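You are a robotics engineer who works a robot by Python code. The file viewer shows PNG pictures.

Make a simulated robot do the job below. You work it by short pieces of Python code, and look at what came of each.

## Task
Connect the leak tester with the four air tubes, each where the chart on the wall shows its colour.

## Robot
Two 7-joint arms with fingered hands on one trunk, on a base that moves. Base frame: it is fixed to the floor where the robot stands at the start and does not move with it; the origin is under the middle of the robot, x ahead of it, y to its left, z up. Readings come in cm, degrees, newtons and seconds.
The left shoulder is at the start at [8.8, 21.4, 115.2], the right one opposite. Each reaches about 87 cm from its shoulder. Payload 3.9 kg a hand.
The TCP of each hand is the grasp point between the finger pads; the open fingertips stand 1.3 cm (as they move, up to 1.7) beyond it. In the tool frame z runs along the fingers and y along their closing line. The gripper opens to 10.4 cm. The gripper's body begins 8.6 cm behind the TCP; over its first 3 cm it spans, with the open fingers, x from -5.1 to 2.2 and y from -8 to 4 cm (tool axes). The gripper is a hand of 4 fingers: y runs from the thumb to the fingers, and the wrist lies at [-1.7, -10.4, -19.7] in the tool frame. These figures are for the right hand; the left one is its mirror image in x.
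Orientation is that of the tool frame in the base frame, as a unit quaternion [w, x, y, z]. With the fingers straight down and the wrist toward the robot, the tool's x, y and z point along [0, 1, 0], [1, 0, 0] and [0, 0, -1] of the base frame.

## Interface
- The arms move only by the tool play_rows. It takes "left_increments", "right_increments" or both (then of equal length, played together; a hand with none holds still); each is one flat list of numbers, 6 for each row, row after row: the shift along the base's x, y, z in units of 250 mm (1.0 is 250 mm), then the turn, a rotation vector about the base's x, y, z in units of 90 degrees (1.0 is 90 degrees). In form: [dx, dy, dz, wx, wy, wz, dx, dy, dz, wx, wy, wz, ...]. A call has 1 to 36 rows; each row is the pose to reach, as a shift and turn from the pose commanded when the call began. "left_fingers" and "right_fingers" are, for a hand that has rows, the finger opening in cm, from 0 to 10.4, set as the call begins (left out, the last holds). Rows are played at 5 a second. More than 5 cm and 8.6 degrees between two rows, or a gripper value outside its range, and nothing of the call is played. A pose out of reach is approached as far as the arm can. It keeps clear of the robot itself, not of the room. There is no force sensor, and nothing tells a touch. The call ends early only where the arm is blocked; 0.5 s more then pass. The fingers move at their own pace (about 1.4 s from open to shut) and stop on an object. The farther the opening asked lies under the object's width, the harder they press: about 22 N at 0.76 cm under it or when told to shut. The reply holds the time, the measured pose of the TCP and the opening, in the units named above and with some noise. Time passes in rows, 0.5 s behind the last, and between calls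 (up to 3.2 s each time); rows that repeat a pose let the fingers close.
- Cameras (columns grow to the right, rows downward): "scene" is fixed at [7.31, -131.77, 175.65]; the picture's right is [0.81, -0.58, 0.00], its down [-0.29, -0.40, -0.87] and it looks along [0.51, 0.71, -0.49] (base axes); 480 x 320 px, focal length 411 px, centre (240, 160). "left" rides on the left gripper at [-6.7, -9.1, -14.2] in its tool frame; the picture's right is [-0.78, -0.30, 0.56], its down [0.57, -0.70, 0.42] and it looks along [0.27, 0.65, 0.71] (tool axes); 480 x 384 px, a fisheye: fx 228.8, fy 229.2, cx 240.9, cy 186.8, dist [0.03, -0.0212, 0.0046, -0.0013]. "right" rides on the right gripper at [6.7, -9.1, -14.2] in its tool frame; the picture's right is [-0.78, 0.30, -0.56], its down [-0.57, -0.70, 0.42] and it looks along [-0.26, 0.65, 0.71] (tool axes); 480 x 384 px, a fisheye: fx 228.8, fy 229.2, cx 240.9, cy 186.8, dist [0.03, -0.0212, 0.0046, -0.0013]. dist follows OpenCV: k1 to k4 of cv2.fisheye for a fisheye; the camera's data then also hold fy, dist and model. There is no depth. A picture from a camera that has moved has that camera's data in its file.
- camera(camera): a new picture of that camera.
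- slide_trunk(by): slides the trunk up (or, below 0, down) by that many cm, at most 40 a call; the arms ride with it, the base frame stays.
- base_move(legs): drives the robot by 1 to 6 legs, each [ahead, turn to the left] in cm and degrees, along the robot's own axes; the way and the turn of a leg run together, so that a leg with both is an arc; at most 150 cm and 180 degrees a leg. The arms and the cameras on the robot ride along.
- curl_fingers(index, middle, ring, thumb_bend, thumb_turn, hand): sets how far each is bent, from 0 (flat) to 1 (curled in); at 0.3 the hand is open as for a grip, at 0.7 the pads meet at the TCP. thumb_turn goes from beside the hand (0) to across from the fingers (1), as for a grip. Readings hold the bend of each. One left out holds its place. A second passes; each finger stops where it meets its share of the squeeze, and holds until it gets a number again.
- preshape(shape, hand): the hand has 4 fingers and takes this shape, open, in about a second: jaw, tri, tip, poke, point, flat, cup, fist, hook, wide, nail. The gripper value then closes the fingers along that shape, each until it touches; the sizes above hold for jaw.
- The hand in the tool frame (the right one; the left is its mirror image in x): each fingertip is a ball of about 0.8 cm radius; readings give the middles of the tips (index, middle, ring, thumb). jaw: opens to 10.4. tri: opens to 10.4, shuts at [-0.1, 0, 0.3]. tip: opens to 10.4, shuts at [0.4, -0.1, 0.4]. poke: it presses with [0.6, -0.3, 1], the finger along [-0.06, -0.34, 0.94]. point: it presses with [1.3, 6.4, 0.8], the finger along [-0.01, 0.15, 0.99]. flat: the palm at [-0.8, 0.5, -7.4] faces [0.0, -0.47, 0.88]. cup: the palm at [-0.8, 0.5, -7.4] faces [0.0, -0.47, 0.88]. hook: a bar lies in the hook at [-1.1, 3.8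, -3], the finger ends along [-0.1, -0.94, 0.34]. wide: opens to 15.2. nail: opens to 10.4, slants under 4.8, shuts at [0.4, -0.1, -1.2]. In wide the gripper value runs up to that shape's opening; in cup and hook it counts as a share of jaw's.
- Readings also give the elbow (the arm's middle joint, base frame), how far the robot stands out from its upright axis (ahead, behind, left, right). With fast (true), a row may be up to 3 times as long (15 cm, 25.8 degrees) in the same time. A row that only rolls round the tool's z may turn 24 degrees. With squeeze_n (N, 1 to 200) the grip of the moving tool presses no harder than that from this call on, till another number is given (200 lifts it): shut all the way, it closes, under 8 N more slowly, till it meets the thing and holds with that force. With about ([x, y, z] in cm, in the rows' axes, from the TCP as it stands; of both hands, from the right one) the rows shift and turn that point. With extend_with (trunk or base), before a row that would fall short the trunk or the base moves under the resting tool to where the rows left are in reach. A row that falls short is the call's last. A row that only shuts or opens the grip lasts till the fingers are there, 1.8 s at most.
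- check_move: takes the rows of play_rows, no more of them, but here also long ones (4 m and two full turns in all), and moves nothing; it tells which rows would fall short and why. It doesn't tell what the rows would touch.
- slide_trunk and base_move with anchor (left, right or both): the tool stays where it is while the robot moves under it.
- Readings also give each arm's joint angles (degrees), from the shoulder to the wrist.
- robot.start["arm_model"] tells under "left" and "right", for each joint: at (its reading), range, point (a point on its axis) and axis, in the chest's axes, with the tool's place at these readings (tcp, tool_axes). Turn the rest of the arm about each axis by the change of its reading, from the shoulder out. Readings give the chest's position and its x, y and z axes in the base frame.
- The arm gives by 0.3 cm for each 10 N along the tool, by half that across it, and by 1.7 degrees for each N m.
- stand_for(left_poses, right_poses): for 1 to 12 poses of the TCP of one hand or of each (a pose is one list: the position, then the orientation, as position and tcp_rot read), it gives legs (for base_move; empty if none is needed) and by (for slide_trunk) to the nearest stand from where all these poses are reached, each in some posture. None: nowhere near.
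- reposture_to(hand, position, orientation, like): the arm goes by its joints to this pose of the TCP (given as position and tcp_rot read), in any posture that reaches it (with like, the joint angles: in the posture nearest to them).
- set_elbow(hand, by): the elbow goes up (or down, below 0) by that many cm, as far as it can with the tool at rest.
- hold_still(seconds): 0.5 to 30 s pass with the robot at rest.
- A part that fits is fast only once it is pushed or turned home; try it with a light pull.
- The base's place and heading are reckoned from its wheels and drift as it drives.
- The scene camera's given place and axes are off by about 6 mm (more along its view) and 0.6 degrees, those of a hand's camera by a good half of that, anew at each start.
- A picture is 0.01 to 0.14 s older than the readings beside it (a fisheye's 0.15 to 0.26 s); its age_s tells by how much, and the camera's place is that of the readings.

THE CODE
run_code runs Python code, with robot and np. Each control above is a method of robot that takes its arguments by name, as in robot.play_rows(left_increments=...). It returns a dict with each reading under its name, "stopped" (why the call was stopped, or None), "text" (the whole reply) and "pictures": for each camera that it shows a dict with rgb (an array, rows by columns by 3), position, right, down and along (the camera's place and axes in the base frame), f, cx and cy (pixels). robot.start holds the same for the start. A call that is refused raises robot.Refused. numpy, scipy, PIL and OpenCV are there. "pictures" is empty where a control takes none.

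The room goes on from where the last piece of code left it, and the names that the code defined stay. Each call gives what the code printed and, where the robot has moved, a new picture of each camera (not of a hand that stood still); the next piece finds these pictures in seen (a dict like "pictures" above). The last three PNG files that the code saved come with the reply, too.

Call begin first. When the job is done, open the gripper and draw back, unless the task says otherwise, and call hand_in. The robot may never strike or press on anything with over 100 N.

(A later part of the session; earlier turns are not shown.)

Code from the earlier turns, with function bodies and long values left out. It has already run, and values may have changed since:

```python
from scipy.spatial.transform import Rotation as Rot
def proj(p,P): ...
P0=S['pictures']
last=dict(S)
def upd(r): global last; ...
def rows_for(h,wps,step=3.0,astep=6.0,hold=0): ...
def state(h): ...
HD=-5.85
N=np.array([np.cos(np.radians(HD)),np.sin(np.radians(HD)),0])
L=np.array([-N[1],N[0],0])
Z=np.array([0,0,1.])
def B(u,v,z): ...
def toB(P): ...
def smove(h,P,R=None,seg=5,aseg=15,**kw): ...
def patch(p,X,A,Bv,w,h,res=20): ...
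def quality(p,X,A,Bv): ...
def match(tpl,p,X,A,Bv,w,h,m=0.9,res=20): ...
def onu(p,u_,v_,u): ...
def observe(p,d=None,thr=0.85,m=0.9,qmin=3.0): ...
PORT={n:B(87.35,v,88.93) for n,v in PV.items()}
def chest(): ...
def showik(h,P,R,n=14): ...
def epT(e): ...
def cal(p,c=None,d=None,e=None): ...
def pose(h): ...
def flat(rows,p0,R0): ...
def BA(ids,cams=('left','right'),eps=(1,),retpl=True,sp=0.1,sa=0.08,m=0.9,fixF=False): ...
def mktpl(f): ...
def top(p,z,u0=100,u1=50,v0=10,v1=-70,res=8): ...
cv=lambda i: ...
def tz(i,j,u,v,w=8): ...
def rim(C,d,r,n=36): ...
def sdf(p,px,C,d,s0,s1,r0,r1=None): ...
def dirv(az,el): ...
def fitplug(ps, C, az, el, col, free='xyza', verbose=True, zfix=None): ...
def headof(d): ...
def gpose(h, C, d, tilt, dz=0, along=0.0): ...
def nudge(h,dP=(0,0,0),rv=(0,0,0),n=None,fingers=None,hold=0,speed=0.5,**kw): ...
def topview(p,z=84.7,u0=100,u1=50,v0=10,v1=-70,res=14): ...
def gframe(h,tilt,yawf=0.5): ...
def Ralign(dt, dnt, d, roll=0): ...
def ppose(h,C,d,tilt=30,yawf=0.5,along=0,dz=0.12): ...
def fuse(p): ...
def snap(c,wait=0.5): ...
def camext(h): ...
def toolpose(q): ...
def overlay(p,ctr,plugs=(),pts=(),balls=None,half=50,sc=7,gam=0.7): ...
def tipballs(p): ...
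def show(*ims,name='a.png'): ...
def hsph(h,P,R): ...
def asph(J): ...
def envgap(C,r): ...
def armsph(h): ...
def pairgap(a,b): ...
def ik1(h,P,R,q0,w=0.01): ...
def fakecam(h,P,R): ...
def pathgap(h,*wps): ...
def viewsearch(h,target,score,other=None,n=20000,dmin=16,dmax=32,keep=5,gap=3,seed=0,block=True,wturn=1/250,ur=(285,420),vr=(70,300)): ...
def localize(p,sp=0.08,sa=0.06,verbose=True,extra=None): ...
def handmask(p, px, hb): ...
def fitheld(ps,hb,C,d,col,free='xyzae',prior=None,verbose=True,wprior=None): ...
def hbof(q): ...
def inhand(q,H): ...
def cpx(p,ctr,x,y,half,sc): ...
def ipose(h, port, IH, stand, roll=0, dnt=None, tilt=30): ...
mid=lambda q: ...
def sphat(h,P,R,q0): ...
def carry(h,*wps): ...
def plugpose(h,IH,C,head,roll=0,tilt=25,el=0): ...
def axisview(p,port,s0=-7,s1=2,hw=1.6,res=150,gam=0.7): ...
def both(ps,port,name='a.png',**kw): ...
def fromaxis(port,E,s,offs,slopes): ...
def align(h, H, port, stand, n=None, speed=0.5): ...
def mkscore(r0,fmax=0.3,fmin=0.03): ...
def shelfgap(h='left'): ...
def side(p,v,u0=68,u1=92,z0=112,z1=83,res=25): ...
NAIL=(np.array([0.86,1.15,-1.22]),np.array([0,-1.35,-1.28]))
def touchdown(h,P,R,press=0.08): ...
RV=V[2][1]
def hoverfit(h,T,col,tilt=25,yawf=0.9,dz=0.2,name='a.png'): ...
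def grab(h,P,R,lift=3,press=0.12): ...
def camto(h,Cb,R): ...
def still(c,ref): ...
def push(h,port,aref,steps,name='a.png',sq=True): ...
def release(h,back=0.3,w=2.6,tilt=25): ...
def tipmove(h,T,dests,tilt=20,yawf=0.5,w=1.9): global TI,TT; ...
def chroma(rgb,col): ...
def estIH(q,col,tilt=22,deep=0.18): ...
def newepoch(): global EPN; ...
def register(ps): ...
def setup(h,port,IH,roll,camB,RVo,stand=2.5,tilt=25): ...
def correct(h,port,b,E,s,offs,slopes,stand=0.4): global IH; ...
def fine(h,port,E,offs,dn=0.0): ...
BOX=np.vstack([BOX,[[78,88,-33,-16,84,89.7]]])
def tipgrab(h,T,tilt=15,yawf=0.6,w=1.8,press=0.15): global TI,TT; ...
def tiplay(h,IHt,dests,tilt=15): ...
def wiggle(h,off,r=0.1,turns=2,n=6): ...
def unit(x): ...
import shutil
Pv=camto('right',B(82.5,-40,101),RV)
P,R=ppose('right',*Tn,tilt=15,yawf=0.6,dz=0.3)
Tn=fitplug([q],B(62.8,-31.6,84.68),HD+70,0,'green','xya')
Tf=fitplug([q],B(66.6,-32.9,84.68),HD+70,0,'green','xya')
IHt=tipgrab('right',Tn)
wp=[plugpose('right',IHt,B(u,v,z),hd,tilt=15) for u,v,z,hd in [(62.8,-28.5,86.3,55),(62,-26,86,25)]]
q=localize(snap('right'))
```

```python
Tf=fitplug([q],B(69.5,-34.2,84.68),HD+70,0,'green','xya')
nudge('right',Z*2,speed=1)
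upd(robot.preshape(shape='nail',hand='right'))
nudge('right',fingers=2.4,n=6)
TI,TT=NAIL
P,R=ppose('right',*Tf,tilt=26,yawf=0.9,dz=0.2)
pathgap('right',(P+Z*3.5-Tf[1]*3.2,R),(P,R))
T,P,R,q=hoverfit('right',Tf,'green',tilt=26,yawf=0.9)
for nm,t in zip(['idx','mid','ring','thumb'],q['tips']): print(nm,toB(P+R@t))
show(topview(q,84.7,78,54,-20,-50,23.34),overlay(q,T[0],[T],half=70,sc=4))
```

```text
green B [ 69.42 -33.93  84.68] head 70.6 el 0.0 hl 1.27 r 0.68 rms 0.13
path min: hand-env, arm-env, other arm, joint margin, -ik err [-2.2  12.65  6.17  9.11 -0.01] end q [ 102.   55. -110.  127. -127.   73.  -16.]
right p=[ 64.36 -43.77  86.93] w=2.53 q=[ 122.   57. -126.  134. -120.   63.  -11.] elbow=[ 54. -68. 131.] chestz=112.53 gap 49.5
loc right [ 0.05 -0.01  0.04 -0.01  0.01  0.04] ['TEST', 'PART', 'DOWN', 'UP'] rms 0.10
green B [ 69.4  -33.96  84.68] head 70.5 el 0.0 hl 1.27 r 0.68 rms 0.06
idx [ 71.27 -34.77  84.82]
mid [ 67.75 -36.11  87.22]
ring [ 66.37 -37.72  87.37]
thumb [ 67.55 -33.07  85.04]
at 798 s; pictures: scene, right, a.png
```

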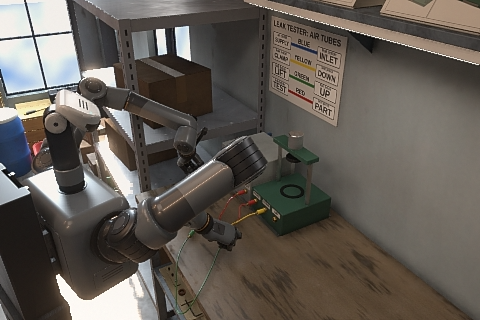

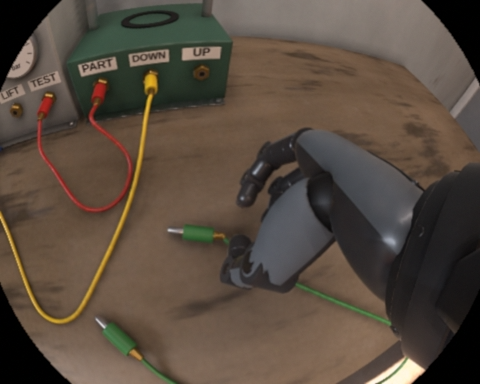

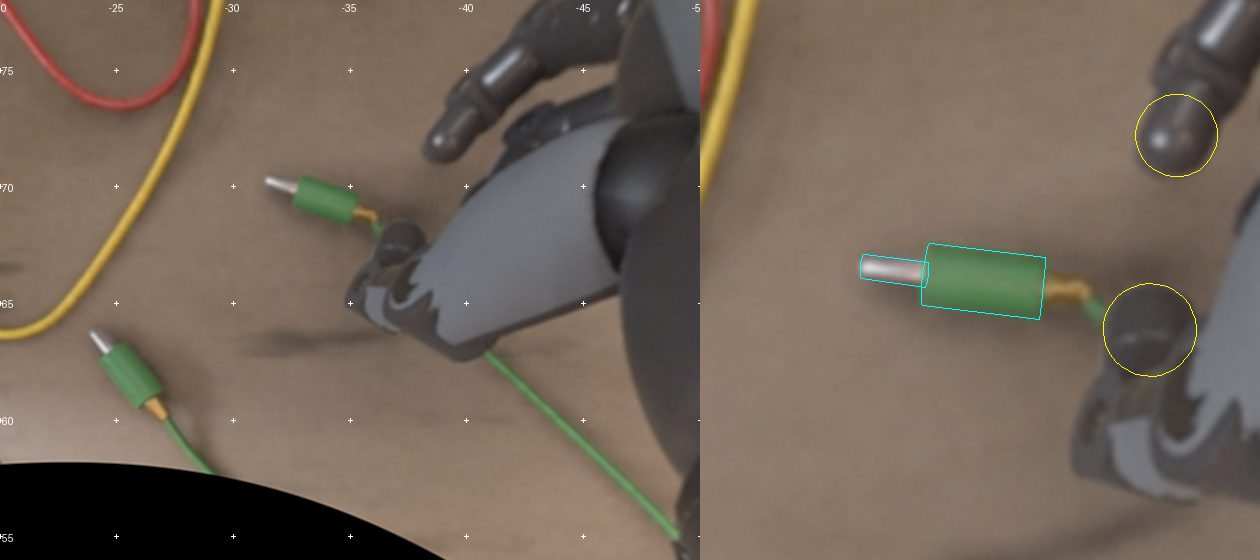

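```python
q2=grab('right',P-T[1]*0.25,R,press=0.18)
print(estIH(q2,'green'))
```

```text
right p=[ 65.55 -40.83  86.26] w=2.53 q=[ 120.   51. -123.  128. -118.   63.  -12.] elbow=[ 56. -65. 130.] chestz=112.61 gap 46.4
right p=[ 65.45 -41.25  84.81] w=2.53 q=[ 118.   50. -123.  128. -121.   63.   -9.] elbow=[ 56. -65. 129.] chestz=112.61 gap 46.9
down [0.04 0.05 0.02] [array([ 71.19, -34.93,  84.89]), array([ 67.51, -33.23,  85.04])]
w 0.92 [array([ 70.36, -34.38,  84.96]), array([ 68.03, -33.67,  84.9 ])]
w 0.8 [ 0.78  1.04 -1.13 -0.01 -1.49 -1.29]
green B [ 69.16 -34.03  87.45] head 71.9 el 3.1 rms 0.09
in hand c [ 0.32 -0.23 -0.96] d [ 0.88 -0.31  0.37] | vs tips: along 0.03 lateral -0.00 deep(out) 0.25 yaw -0.7
((array([ 0.32, -0.23, -0.96]), array([ 0.88, -0.31,  0.37])), (array([ 65.33, -40.9 ,  87.45]), array([0.41, 0.91, 0.05])))
at 809 s; pictures: scene, right, a.png
```

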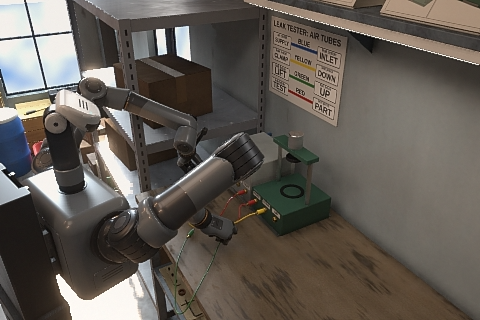

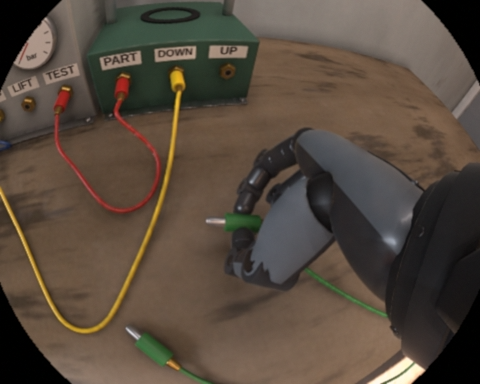

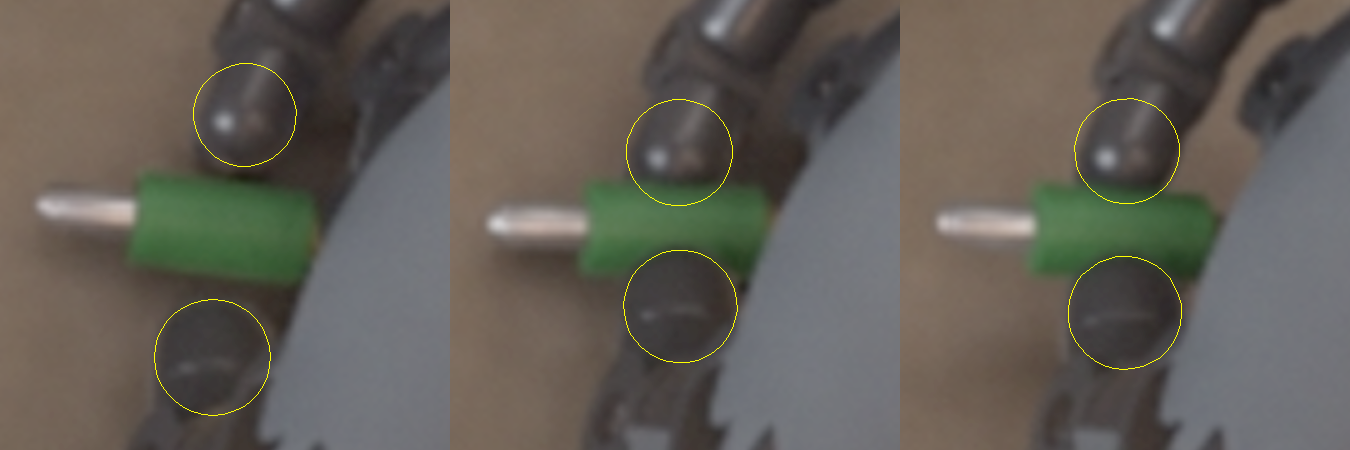

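```python
IH=(np.array([0.32,-0.22,-0.95]),unit([0.87,-0.33,0.36]))
wps=[plugpose('right',IH,B(72,-38,88.5),45),plugpose('right',IH,B(77,-38.5,89),10,5),ipose('right','UP',IH,2.5,10,tilt=25)]
g=pathgap('right',*wps); print(g[:,2])
g=pathgap('right',*wps,ipose('right','UP',IH,-1.45,10,tilt=25))
print(state('left'))
```

```text
path min: hand-env, arm-env, other arm, joint margin, -ik err [ 0.72 11.03 11.24 17.88 -0.  ] end q [ 101.   48. -108.   84.  -84.   87.    4.]
[15.25 15.34 15.85 14.6  13.08 11.92 11.24 11.49 12.3 ]
path min: hand-env, arm-env, other arm, joint margin, -ik err [-0.35  8.61 11.24 17.88 -0.  ] end q [ 100.   45. -108.   75.  -84.   88.   -2.]
left p=[76.62 -8.57 92.03] w=2.69 q=[ 114.   60. -122.   95.  -93.   66.  -20.] elbow=[ 44.   2. 128.] chestz=112.6
at 809 s; pictures: none, as the robot has not moved
```

```python
carry('right',*wps)
b=localize(snap('right'))
print(estIH(b,'green'))
tgt=PORT['UP']-N*1.0
r0=tgt-b['position']; r0=r0-N*(r0@N); r0/=np.linalg.norm(r0); print(toB(b['position']),r0)
out=viewsearch('left',tgt,mkscore(r0),dmin=17,dmax=30,keep=8)
E=both([b],'UP',s0=-9,s1=1.5,res=130)
```

```text
right p=[ 67.91 -45.25  87.42] w=0.8 q=[ 118.   51. -122.  119. -101.   75.   -5.] elbow=[ 56. -65. 130.] chestz=112.6 gap 43.7
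right p=[ 72.61 -46.22  87.94] w=0.92 q=[ 112.   48. -119.   98.  -82.   83.    5.] elbow=[ 58. -64. 127.] chestz=112.53 gap 39.8
right p=[ 77.92 -45.65  87.94] w=0.92 q=[ 107.   47. -117.   85.  -78.   82.    4.] elbow=[ 59. -64. 125.] chestz=112.53 gap 39.6
loc right [-0.06 -0.16  0.01 -0.01  0.01  0.05] ['DOWN', 'UP'] rms 0.09
green B [ 82.16 -37.67  89.1 ] head -3.0 el -0.2 rms 0.10
in hand c [ 0.28 -0.22 -1.06] d [ 0.89 -0.28  0.36] | vs tips: along -0.07 lateral -0.02 deep(out) 0.25 yaw -0.5
((array([ 0.28, -0.22, -1.06]), array([ 0.89, -0.28,  0.36])), (array([ 77.89, -45.85,  89.1 ]), array([ 0.99, -0.15, -0.  ])))
[ 85.68 -33.64 105.23] [-0.02 -0.24 -0.97]
at 816 s; pictures: scene, right, a.png
```

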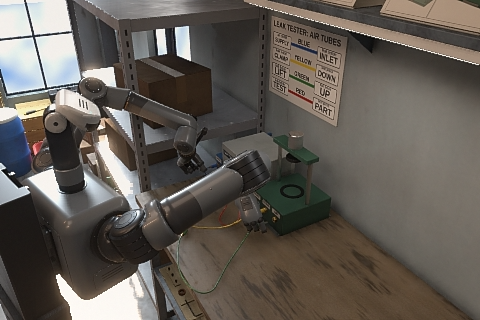

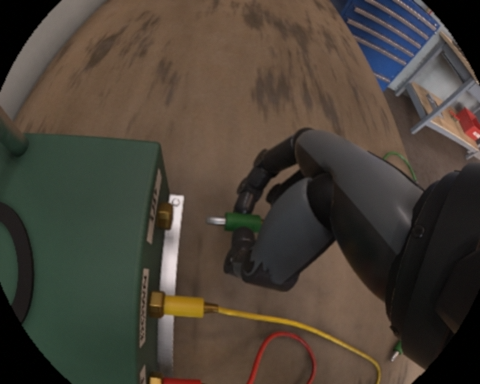

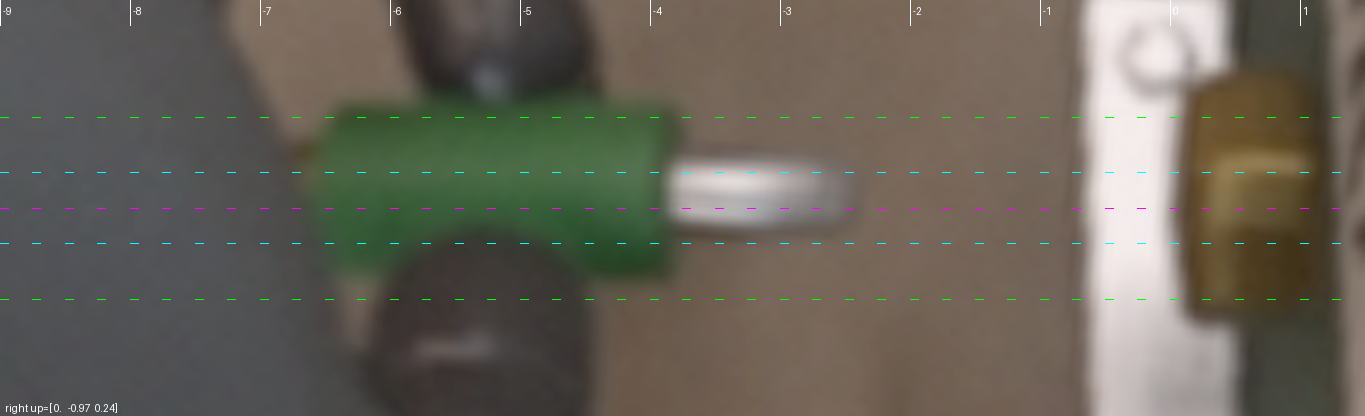

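```python
Mv=np.eye(3)-2*np.outer(L,L); Mx=np.diag([-1,1,1.])
LV=Mv@RV@Mx
for cb in [B(84,-14,99.5),B(83,-12,99),B(82.5,-8,100),B(83,-17,101)]:
    Pv=camto('left',cb,LV); print(toB(cb),toB(Pv)); pathgap('left',(B(72,-10,96),pose('left')[1]),(Pv,LV))
out=viewsearch('left',tgt,mkscore(r0,fmax=0.35),dmin=18,dmax=34,keep=8,gap=2.5,wturn=1/80,n=30000)
```

```text
[ 84.  -14.   99.5] [ 71.15 -26.58  95.61]
path min: hand-env, arm-env, other arm, joint margin, -ik err [ 1.08  0.41  4.46 30.1  -0.  ] end q [ 70.  47. -84.  71. -26.  85. -90.]
[ 83. -12.  99.] [ 70.15 -24.58  95.11]
path min: hand-env, arm-env, other arm, joint margin, -ik err [ 2.09 -0.26  6.47 29.43 -0.  ] end q [ 69.  50. -84.  73. -26.  86. -92.]
[ 82.5  -8.  100. ] [ 69.65 -20.58  96.11]
path min: hand-env, arm-env, other arm, joint margin, -ik err [ 3.68 -1.46  8.38 25.85 -0.  ] end q [ 71.  55. -87.  73. -24.  89. -95.]
[ 83. -17. 101.] [ 70.15 -29.58  97.11]
path min: hand-env, arm-env, other arm, joint margin, -ik err [ 2.1   1.21  2.58 32.54 -0.  ] end q [ 70.  46. -81.  76. -27.  81. -85.]
at 816 s; pictures: none, as the robot has not moved
```

```python
print(BOX)
Pv=camto('left',B(83.5,-15,100),LV)
q=np.array(last['left_joint angles'])
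for P_,R_ in rows_for('left',[(B(72,-10,96),pose('left')[1]),(Pv,LV)],4,10):
    q,e,mg,J=ik1('left',P_,R_,q); sa=asph(J); g=envgap(*sa); k=g.argmin()
    print(q.round(0),k,toB(sa[0][k]).round(1),sa[1][k],g[k].round(1))
```

```text
[[  52.   115.  -116.     6.     0.    84. ]
 [  88.3  109.   -21.     2.    84.   100.6]
 [  88.3  110.     1.5    7.5   84.    93. ]
 [  88.3  108.5  -41.3  -21.5   84.    93. ]
 [  96.   102.   -42.   -21.    93.   116. ]
 [  55.8  118.    10.   120.     0.   150. ]
 [ 113.   130.  -200.   100.     0.   200. ]
 [  87.2   89.   -19.2  -12.4   93.8  100.5]
 [  78.    88.   -33.   -16.    84.    89.7]]
[ 110.   63. -111.  100.  -97.   74.  -17.] 7 [ 50.6   1.1 122.2] 5.3 5.0
[ 109.   63. -106.  105.  -98.   79.  -13.] 6 [ 46.3   3.7 124.8] 5.3 6.1
[ 111.   62. -104.  108.  -96.   82.   -8.] 6 [ 46.4   2.5 125.6] 5.3 6.7
[ 107.   65. -100.  107.  -91.   79.  -16.] 6 [ 45.6   4.  124.9] 5.3 6.6
[103.  68. -96. 106. -85.  75. -24.] 7 [ 49.    1.3 122.6] 5.3 5.7
[ 99.  69. -93. 104. -79.  73. -32.] 7 [ 49.1   2.5 121.7] 5.3 4.8
[ 94.  69. -90. 101. -72.  71. -40.] 7 [ 49.4   3.5 120.5] 5.3 3.9
[ 90.  68. -88.  98. -65.  70. -48.] 7 [ 50.    4.2 119.2] 5.3 2.9
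[ 85.  67. -85.  95. -58.  71. -56.] 7 [ 50.8   4.7 117.5] 5.3 2.0
[ 81.  64. -84.  92. -51.  72. -63.] 7 [ 51.8   4.9 115.6] 5.3 1.2
[ 77.  61. -82.  88. -45.  74. -70.] 7 [ 53.    4.7 113.6] 5.3 0.7
[ 74.  57. -82.  83. -39.  76. -76.] 7 [ 54.3   4.2 111.4] 5.3 0.7
[ 71.  52. -82.  78. -33.  80. -82.] 7 [ 55.7   3.3 109.1] 5.3 1.4
[ 70.  47. -83.  73. -27.  83. -88.] 6 [ 51.9   4.2 107.8] 5.3 1.7
at 816 s; pictures: none, as the robot has not moved
```

```python
from scipy.spatial.transform import Slerp
R0=pose('left')[1]; sl=Slerp([0,1],Rot.from_matrix([R0,LV]))
te,Re=camext('left')
def pixof(h,P_,R_,X):
    te,Re=camext(h); base=dict(P0[h]); base['position']=P_+R_@te; base['right'],base['down'],base['along']=(R_@Re).T
    return proj(base,X)
for f in (0.4,0.55,0.7,0.85,1):
    R_=sl(f).as_matrix()
    for cb in [B(83.5,-15,101),B(83.5,-18,103)]:
        P_=camto('left',cb,R_)
        print(f,toB(cb),toB(P_).round(1),np.round(pixof('left',P_,R_,tgt)),np.round(pixof('left',P_,R_,tgt-N*5)),'env %.1f other %.1f'%(envgap(*hsph('left',P_,R_)).min(),pairgap(hsph('left',P_,R_),armsph('right'))))
```

```text
0.4 [ 83.5 -15.  101. ] [ 78.6 -21.3  84.4] [373. 364.] [324. 378.] env -2.2 other 5.1
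0.4 [ 83.5 -18.  103. ] [ 78.6 -24.3  86.4] [367. 333.] [317. 348.] env -2.2 other 1.8
0.55 [ 83.5 -15.  101. ] [ 76.5 -24.3  86.7] [390. 300.] [344. 316.] env -1.1 other 6.8
0.55 [ 83.5 -18.  103. ] [ 76.5 -27.3  88.7] [382. 269.] [335. 287.] env -1.1 other 3.7
0.7 [ 83.5 -15.  101. ] [ 74.4 -26.4  89.7] [401. 235.] [358. 253.] env 1.0 other 6.2
0.7 [ 83.5 -18.  103. ] [ 74.4 -29.4  91.7] [391. 204.] [347. 225.] env 1.4 other 2.8
0.85 [ 83.5 -15.  101. ] [ 72.4 -27.5  93.3] [408. 170.] [367. 190.] env 1.6 other 4.5
0.85 [ 83.5 -18.  103. ] [ 72.4 -30.5  95.3] [395. 139.] [352. 162.] env 2.2 other 1.1
1 [ 83.5 -15.  101. ] [ 70.6 -27.6  97.1] [409. 104.] [369. 126.] env 1.6 other 3.3
1 [ 83.5 -18.  103. ] [ 70.6 -30.6  99.1] [393.  74.] [352.  98.] env 2.3 other 1.0
at 816 s; pictures: none, as the robot has not moved
```

```python
LV2=sl(0.85).as_matrix(); Pv=camto('left',B(82.8,-13,101),LV2)
g=pathgap('left',(B(71,-12,95),R0),(Pv,LV2))
smove('left',B(71,-12,95),R0,seg=5)
smove('left',Pv,LV2,seg=3,aseg=9)
a=localize(snap('left')); aref=a; b=localize(snap('right',0))
E=both([b,a],'UP',s0=-9,s1=1.5,res=130)
```

```text
path min: hand-env, arm-env, other arm, joint margin, -ik err [ 2.26  1.02  6.28 31.86 -0.  ] end q [ 70.  51. -81.  78. -39.  77. -80.]
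left p=[ 69.49 -19.15  95.15] w=2.69 q=[ 130.   51. -126.  109.  -83.   67.   -4.] elbow=[ 43.  -5. 135.] chestz=112.67 gap 15.6
left p=[ 68.75 -32.73  93.38] w=2.69 q=[ 107.   45. -136.   86.    8.   66. -109.] elbow=[ 49.  -3. 124.] chestz=112.63 gap 9.3
loc left [-0.07 -0.25 -0.04  0.01 -0.03  0.  ] ['PART', 'DOWN'] rms 0.12
loc right [-0.06 -0.13  0.06 -0.    0.01  0.05] ['DOWN', 'UP'] rms 0.08
at 835 s; pictures: scene, left, a.png
```

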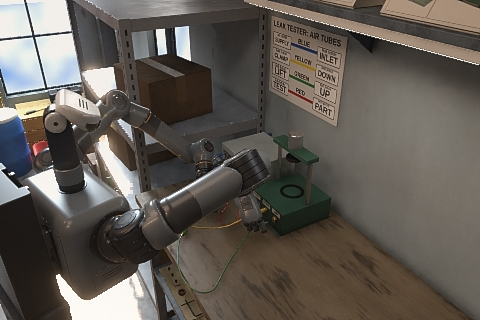

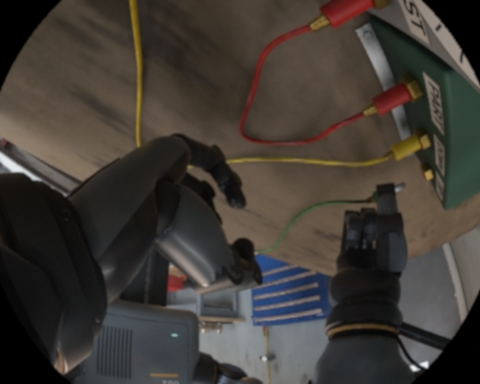

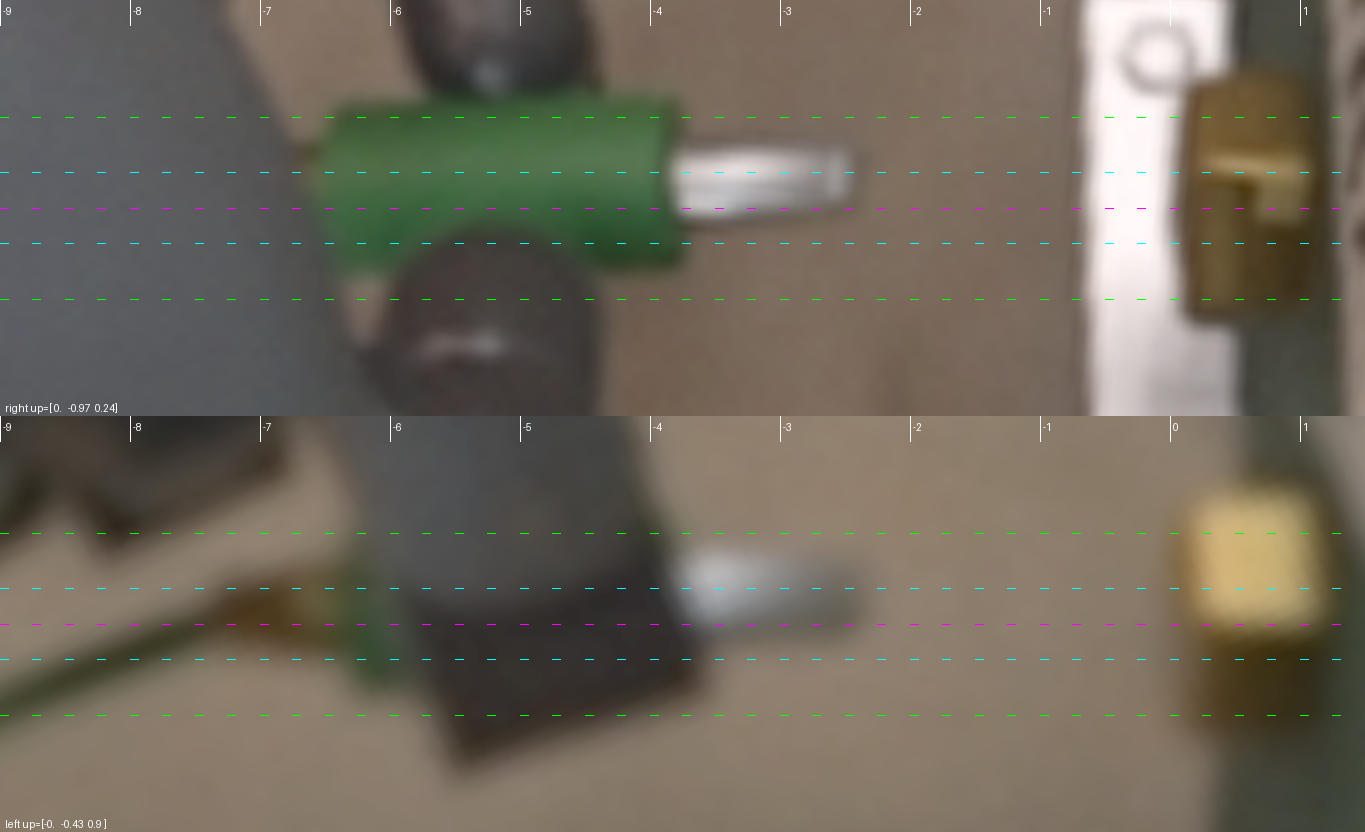

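```python
a,b,E=correct('right','UP',b,E,-2.5,[0.15,0.1],[0.025,0.02],stand=0.7); print(IH)
```

```text
tip off v,z [-0.14  0.04] dir deg [-1.32  0.64]
in hand c [ 0.22 -0.17 -0.89] d [ 0.88 -0.31  0.35] | vs tips: along -0.11 lateral -0.00 deep(out) 0.37 yaw -3.6
right p=[ 79.65 -45.9   87.92] w=0.91 q=[ 107.   46. -118.   81.  -77.   82.   -1.] elbow=[ 59. -63. 124.] chestz=112.61
(array([ 0.22, -0.17, -0.89]), array([ 0.88, -0.31,  0.35]))
at 837 s; pictures: scene, right, a.png
```

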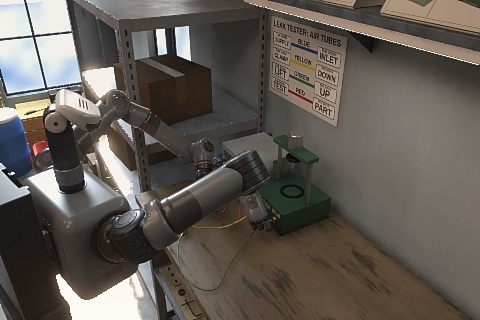

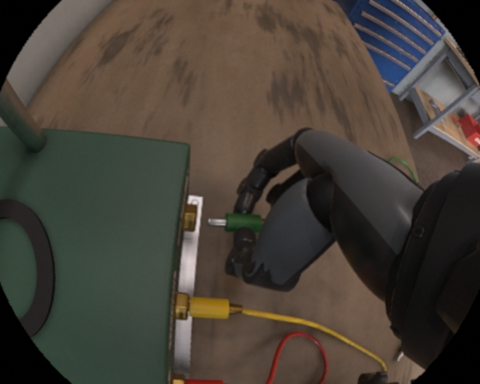

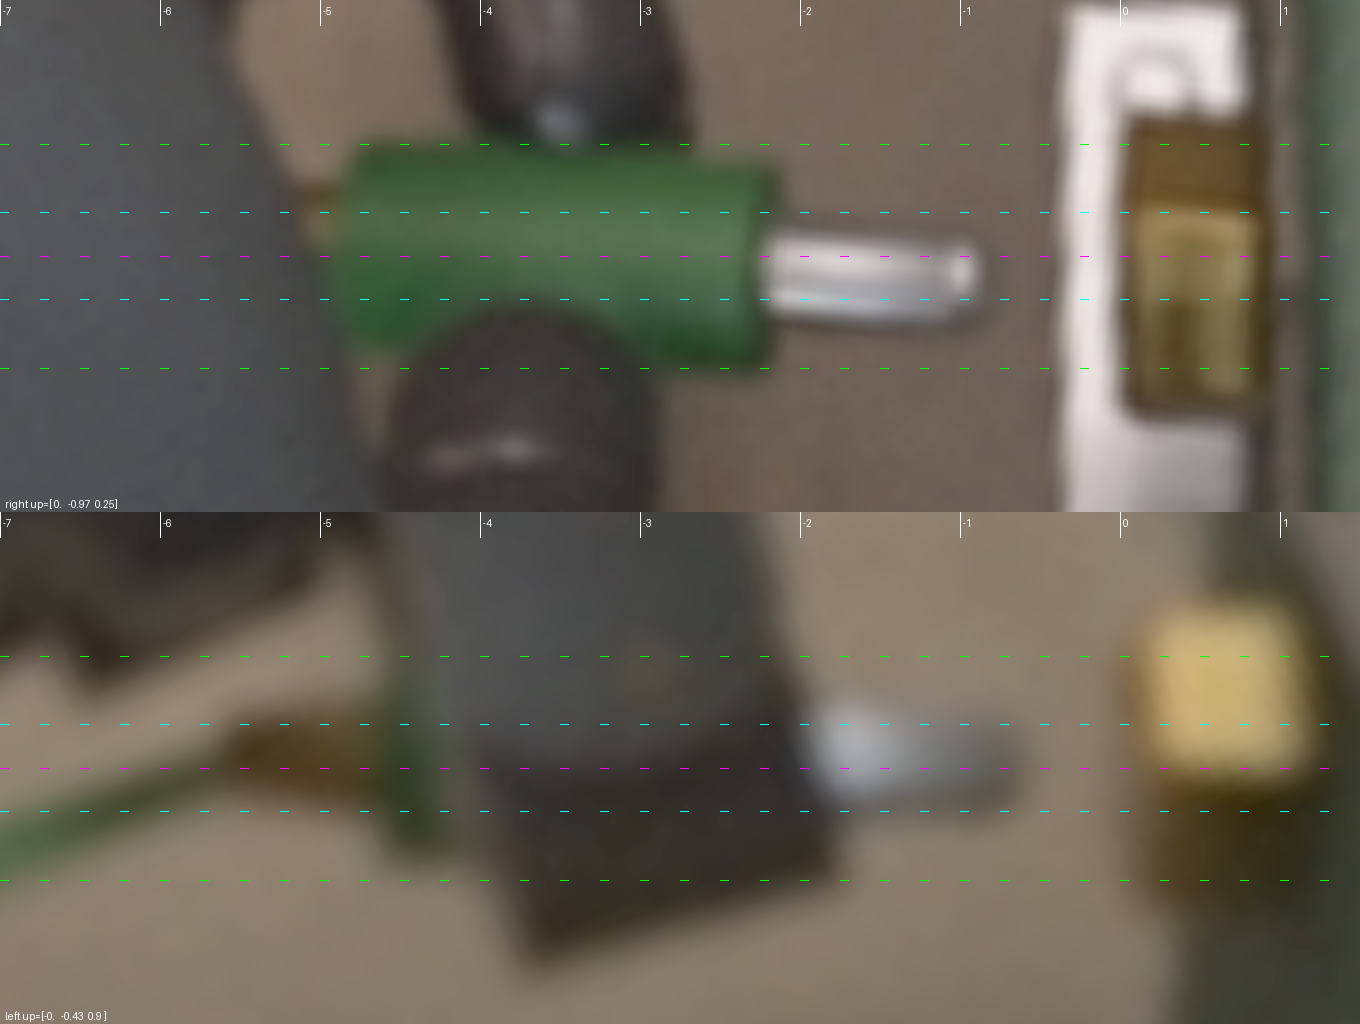

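```python
nudge('right',fingers=0.0,n=3,squeeze_n=22)
b=cal(snap('right')); a=still('left',aref)
E=both([b,a],'UP',s0=-7,s1=1.5,res=160)
print(last['right_gripper_width'])
```

```text
0.64
at 838 s; pictures: scene, a.png
```

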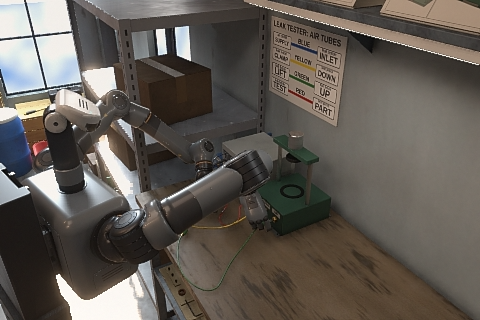

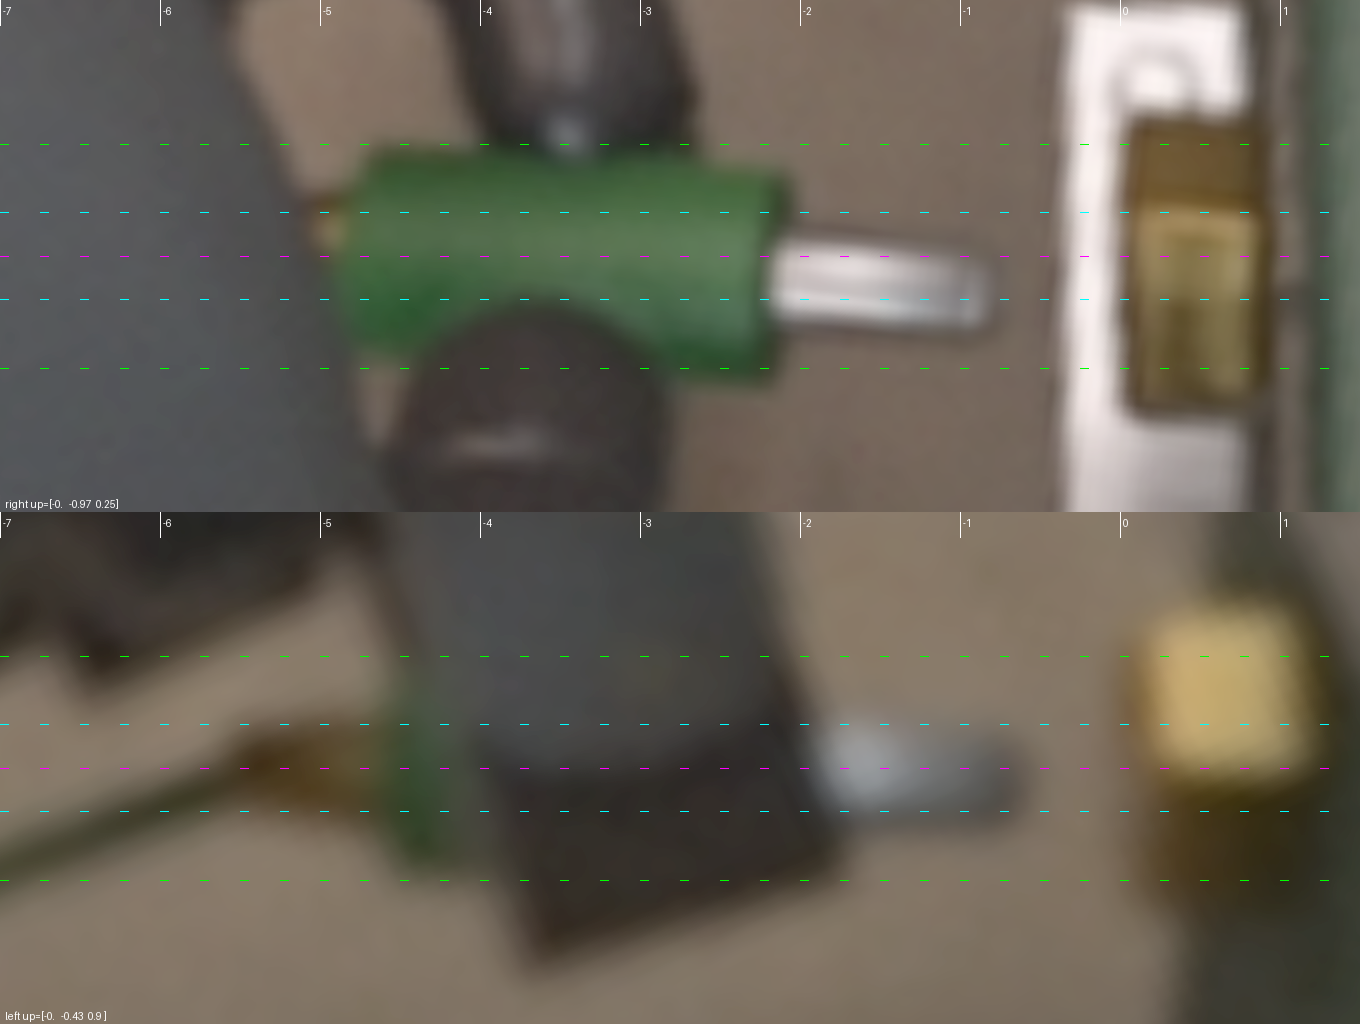

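```python
a,b,E=correct('right','UP',b,E,-0.78,[-0.19,-0.19],[-0.06,-0.023],stand=0.35); print(IH)
```

```text
tip off v,z [ 0.16 -0.13] dir deg [3.62 0.29]
in hand c [ 0.28 -0.11 -0.85] d [ 0.86 -0.37  0.36] | vs tips: along -0.05 lateral 0.15 deep(out) 0.37 yaw -3.0
right p=[ 80.02 -45.99  88.05] w=0.62 q=[ 106.   44. -118.   78.  -75.   83.    0.] elbow=[ 59. -63. 124.] chestz=112.61
(array([ 0.28, -0.11, -0.85]), array([ 0.86, -0.37,  0.36]))
at 839 s; pictures: scene, right, a.png
```

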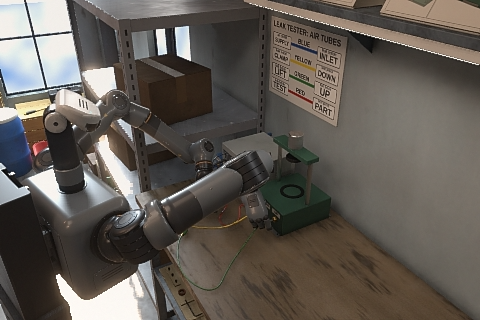

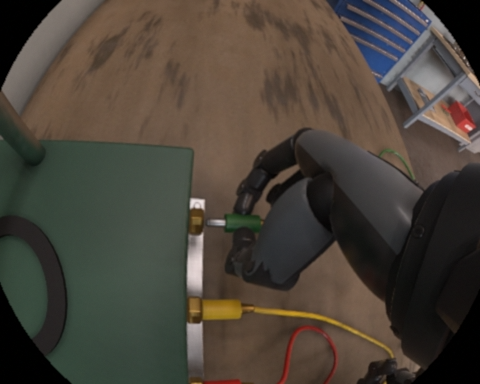

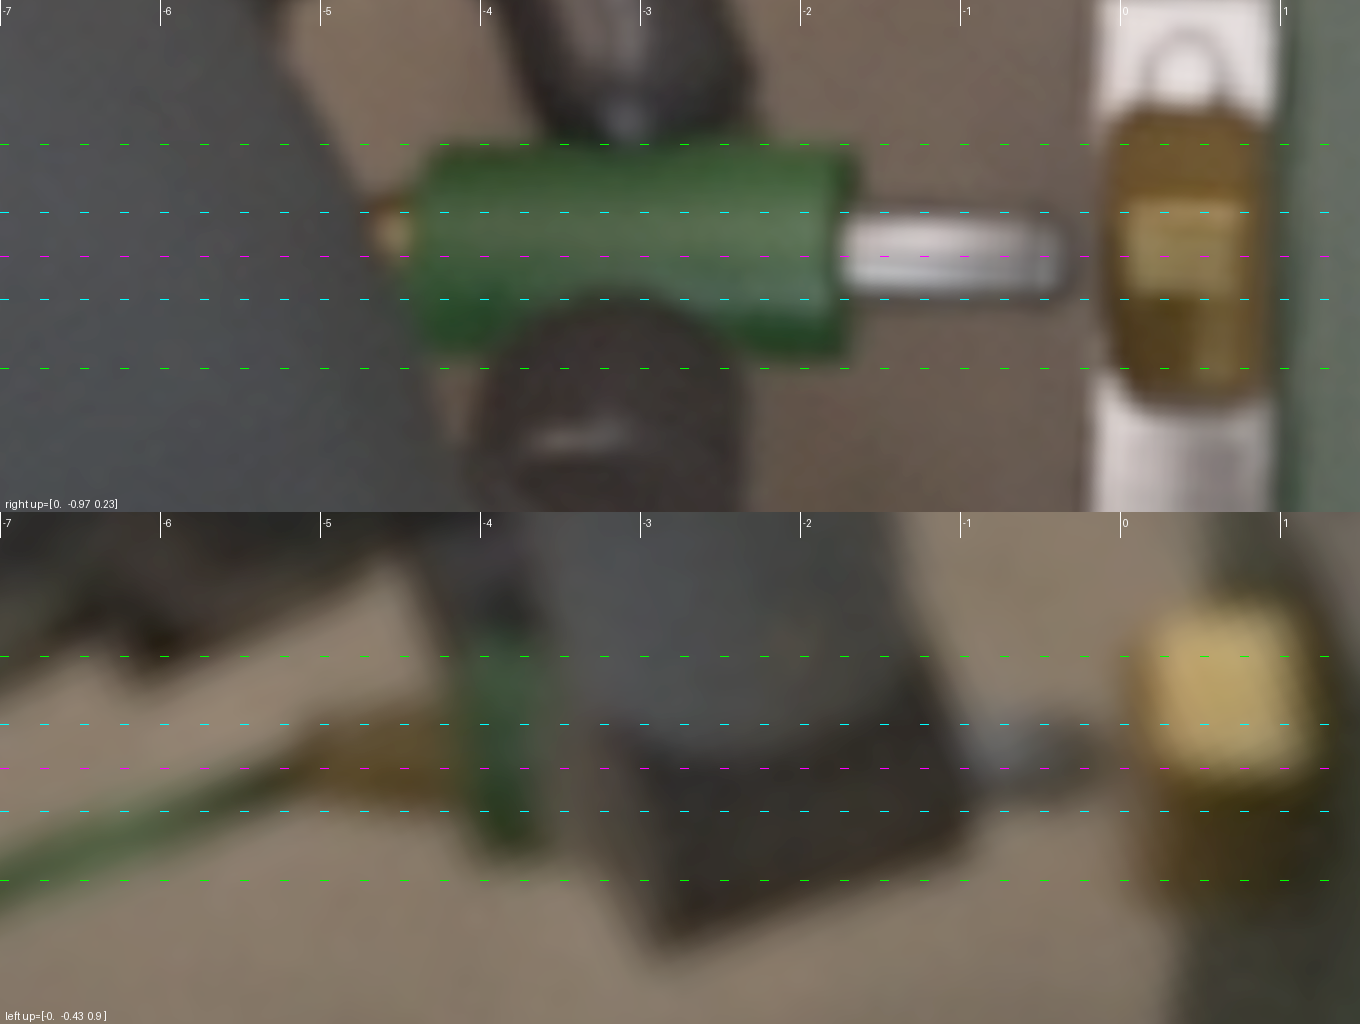

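```python
a,b,E=fine('right','UP',E,[0.0,0.0],0.65)
shutil.copy('a.png','b.png')
a,b=push('right','UP',aref,[0.5,0.45,0.35],sq=False)
```

```text
shift v,z [ 0. -0.]
[ 85.04 -37.52  88.12] 0.74
0.50 [ 85.37 -37.48  88.12] 0.7 [ 0.75  0.94 -1.15 -0.12 -1.25 -1.46]
0.45 [ 85.48 -37.47  88.01] 0.66 [ 0.75  0.94 -1.15 -0.12 -1.25 -1.46]
0.35 [ 85.66 -37.38  88.02] 0.66 [ 0.75  0.94 -1.15 -0.12 -1.25 -1.46]
at 846 s; pictures: scene, right, b.png, a.png
```

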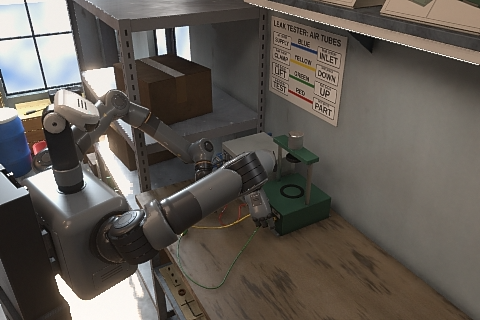

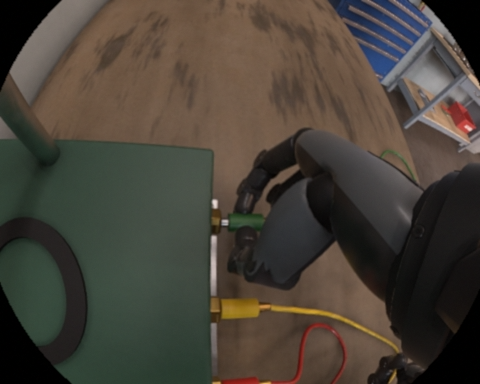

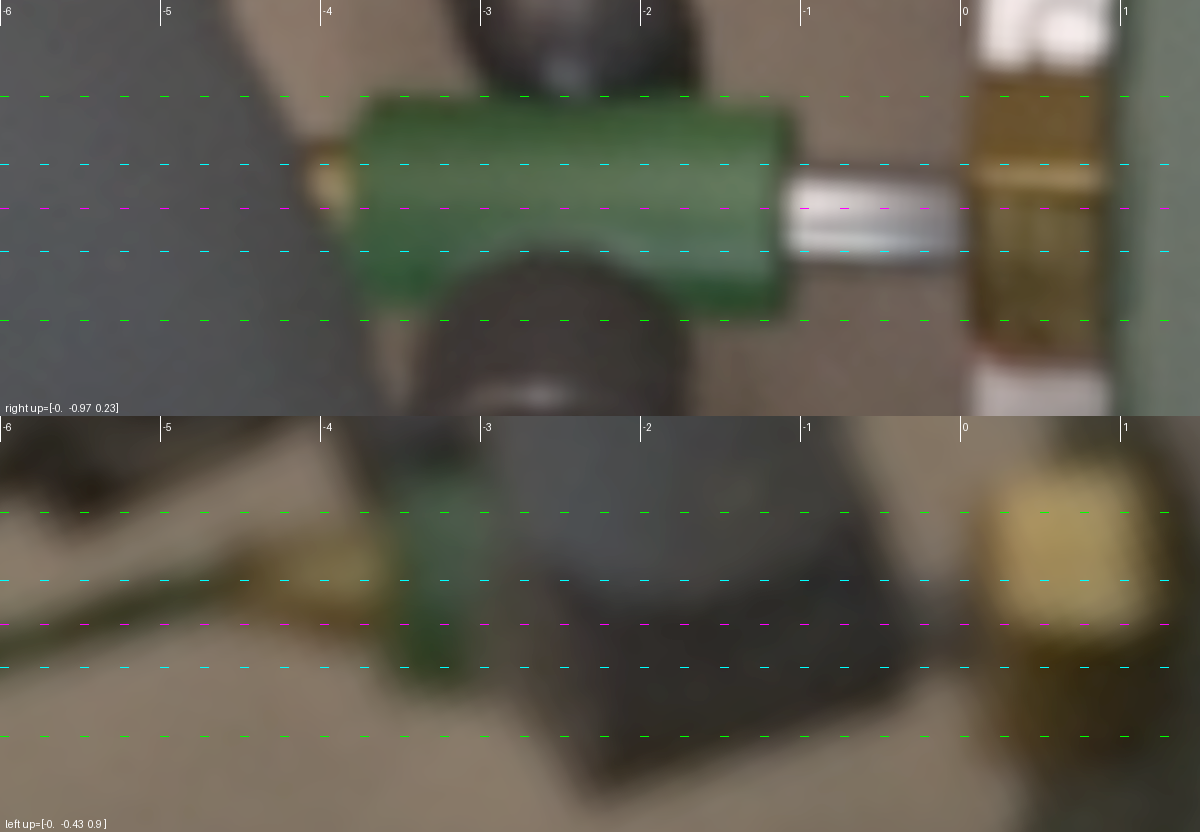

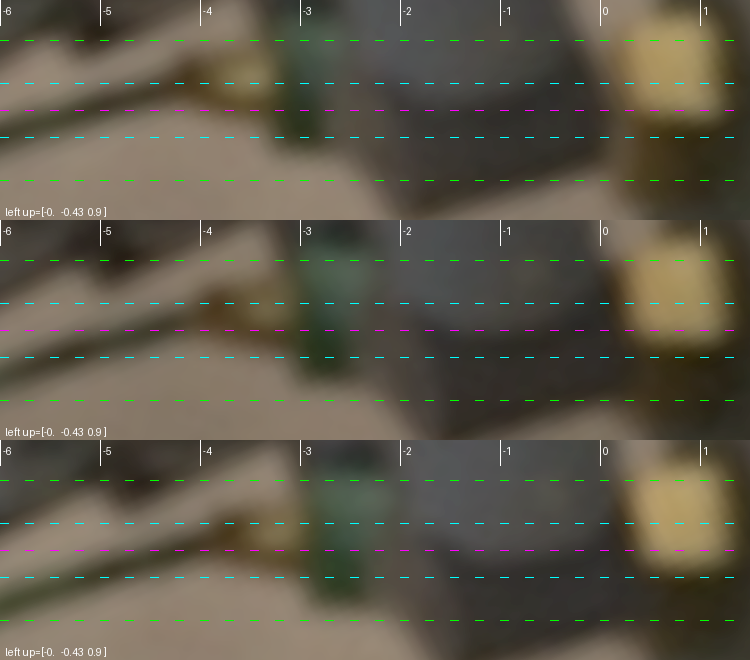

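```python
seq=[]
for dn in (0.22,0.2):
    a,b=push('right','UP',aref,[dn],sq=False); seq+=[b]
both(seq+[a],'UP',s0=-6,s1=1.5,res=130,hw=1.3);
```

```text
0.22 [ 85.86 -37.41  87.99] 0.66 [ 0.75  0.94 -1.15 -0.1  -1.22 -1.44]
0.20 [ 86.31 -37.51  88.02] 0.62 [ 0.75  0.94 -1.15 -0.28 -1.17 -1.4 ]
at 848 s; pictures: scene, right, a.png
```

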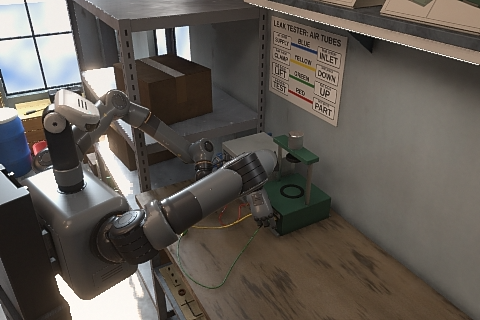

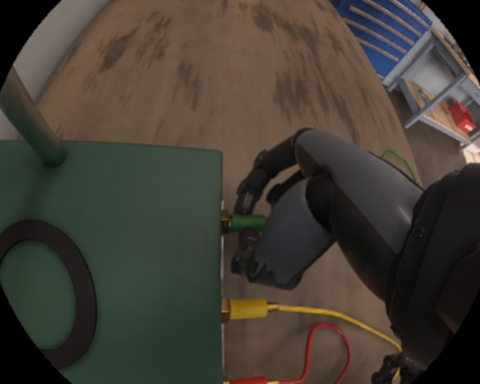

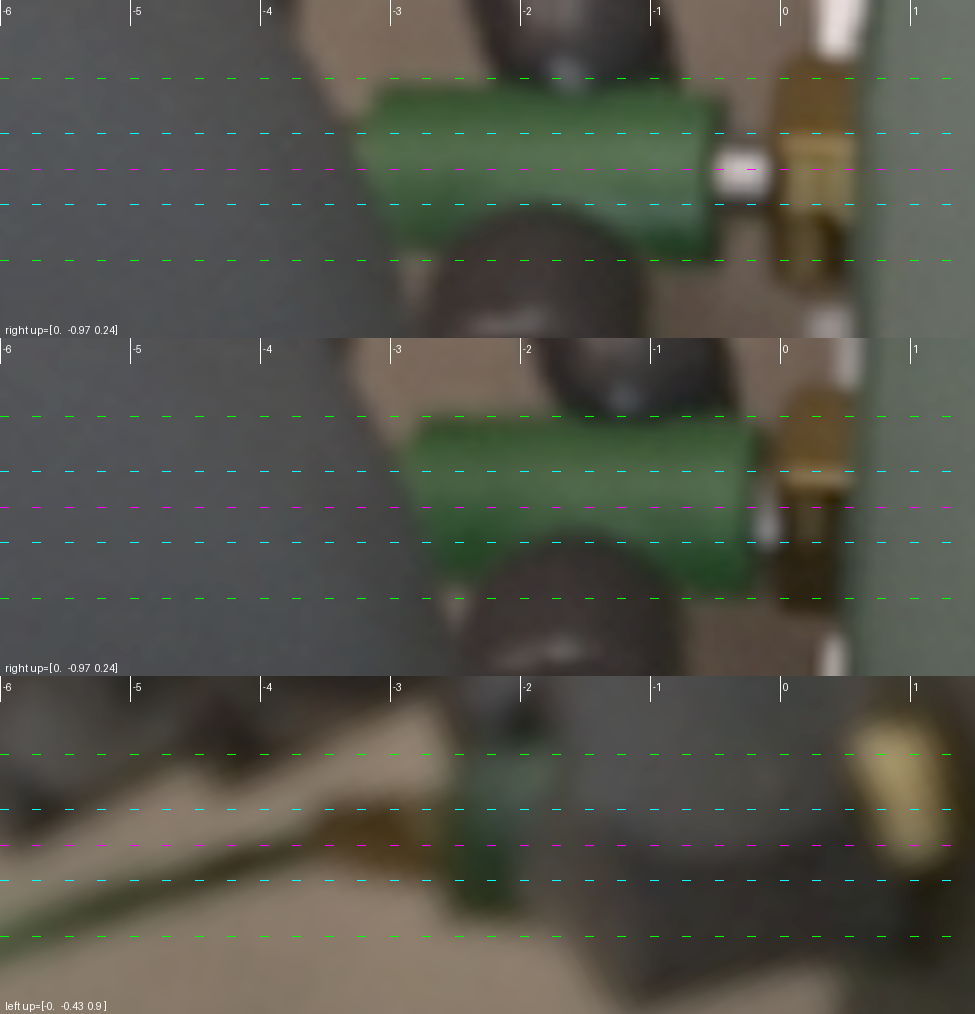

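```python
seq=[]
for dn in (0.2,0.15):
    a,b=push('right','UP',aref,[dn],sq=False); seq+=[b]
both(seq+[a],'UP',s0=-6,s1=1.5,res=130,hw=1.3);
```

```text
0.20 [ 86.39 -37.62  87.94] 0.62 [ 0.75  0.94 -1.15 -0.28 -1.17 -1.4 ]
0.15 [ 86.47 -37.55  87.99] 0.62 [ 0.75  0.94 -1.15 -0.28 -1.17 -1.4 ]
at 850 s; pictures: scene, a.png
```

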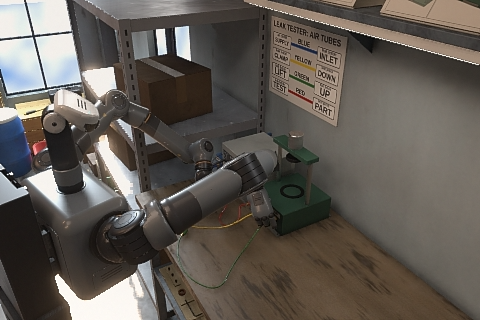

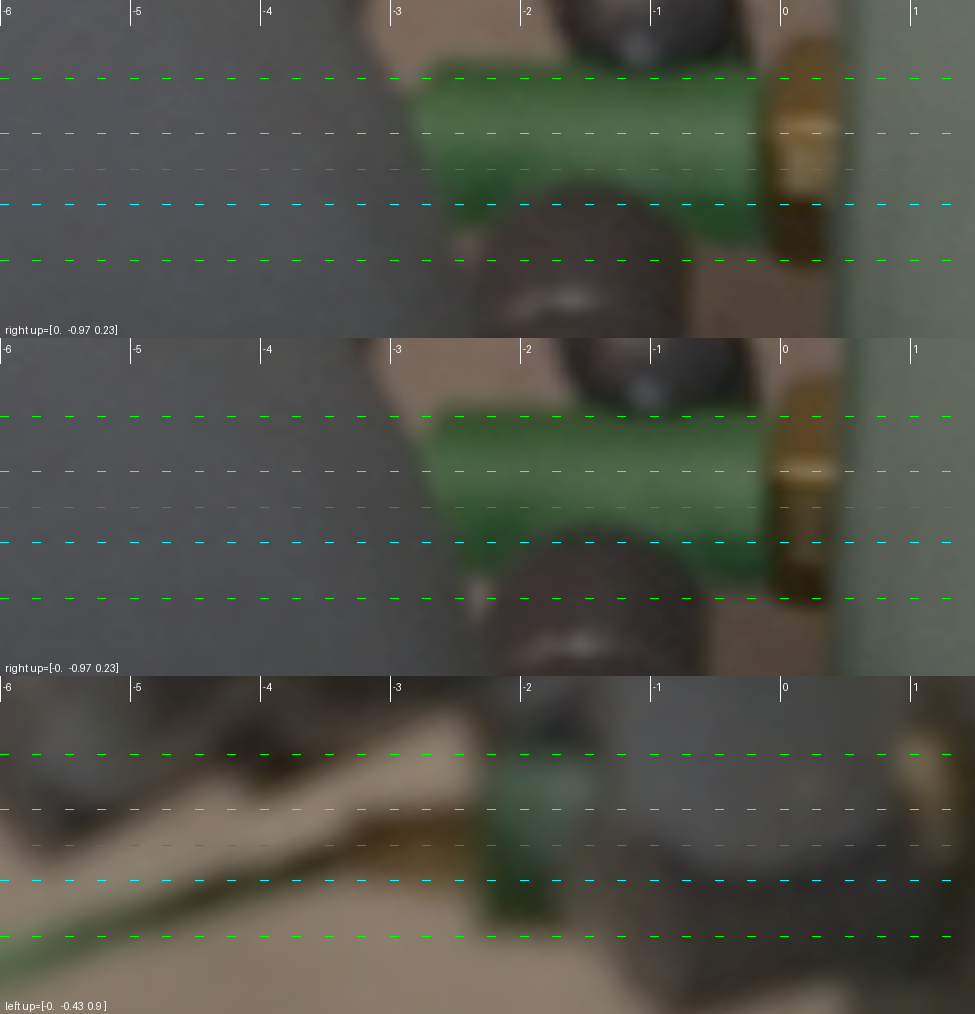

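```python
seq=[]
for dn in (-0.65,-0.3):
    a,b=push('right','UP',aref,[dn],sq=False); seq+=[b]
both(seq+[a],'UP',s0=-6,s1=1.5,res=130,hw=1.3);
```

```text
-0.65 [ 86.27 -37.44  87.95] 0.6 [ 0.75  0.94 -1.15 -0.16 -1.16 -1.41]
-0.30 [ 86.22 -37.44  88.02] 0.58 [ 0.75  0.94 -1.15 -0.28 -1.3  -1.37]
at 853 s; pictures: scene, a.png
```

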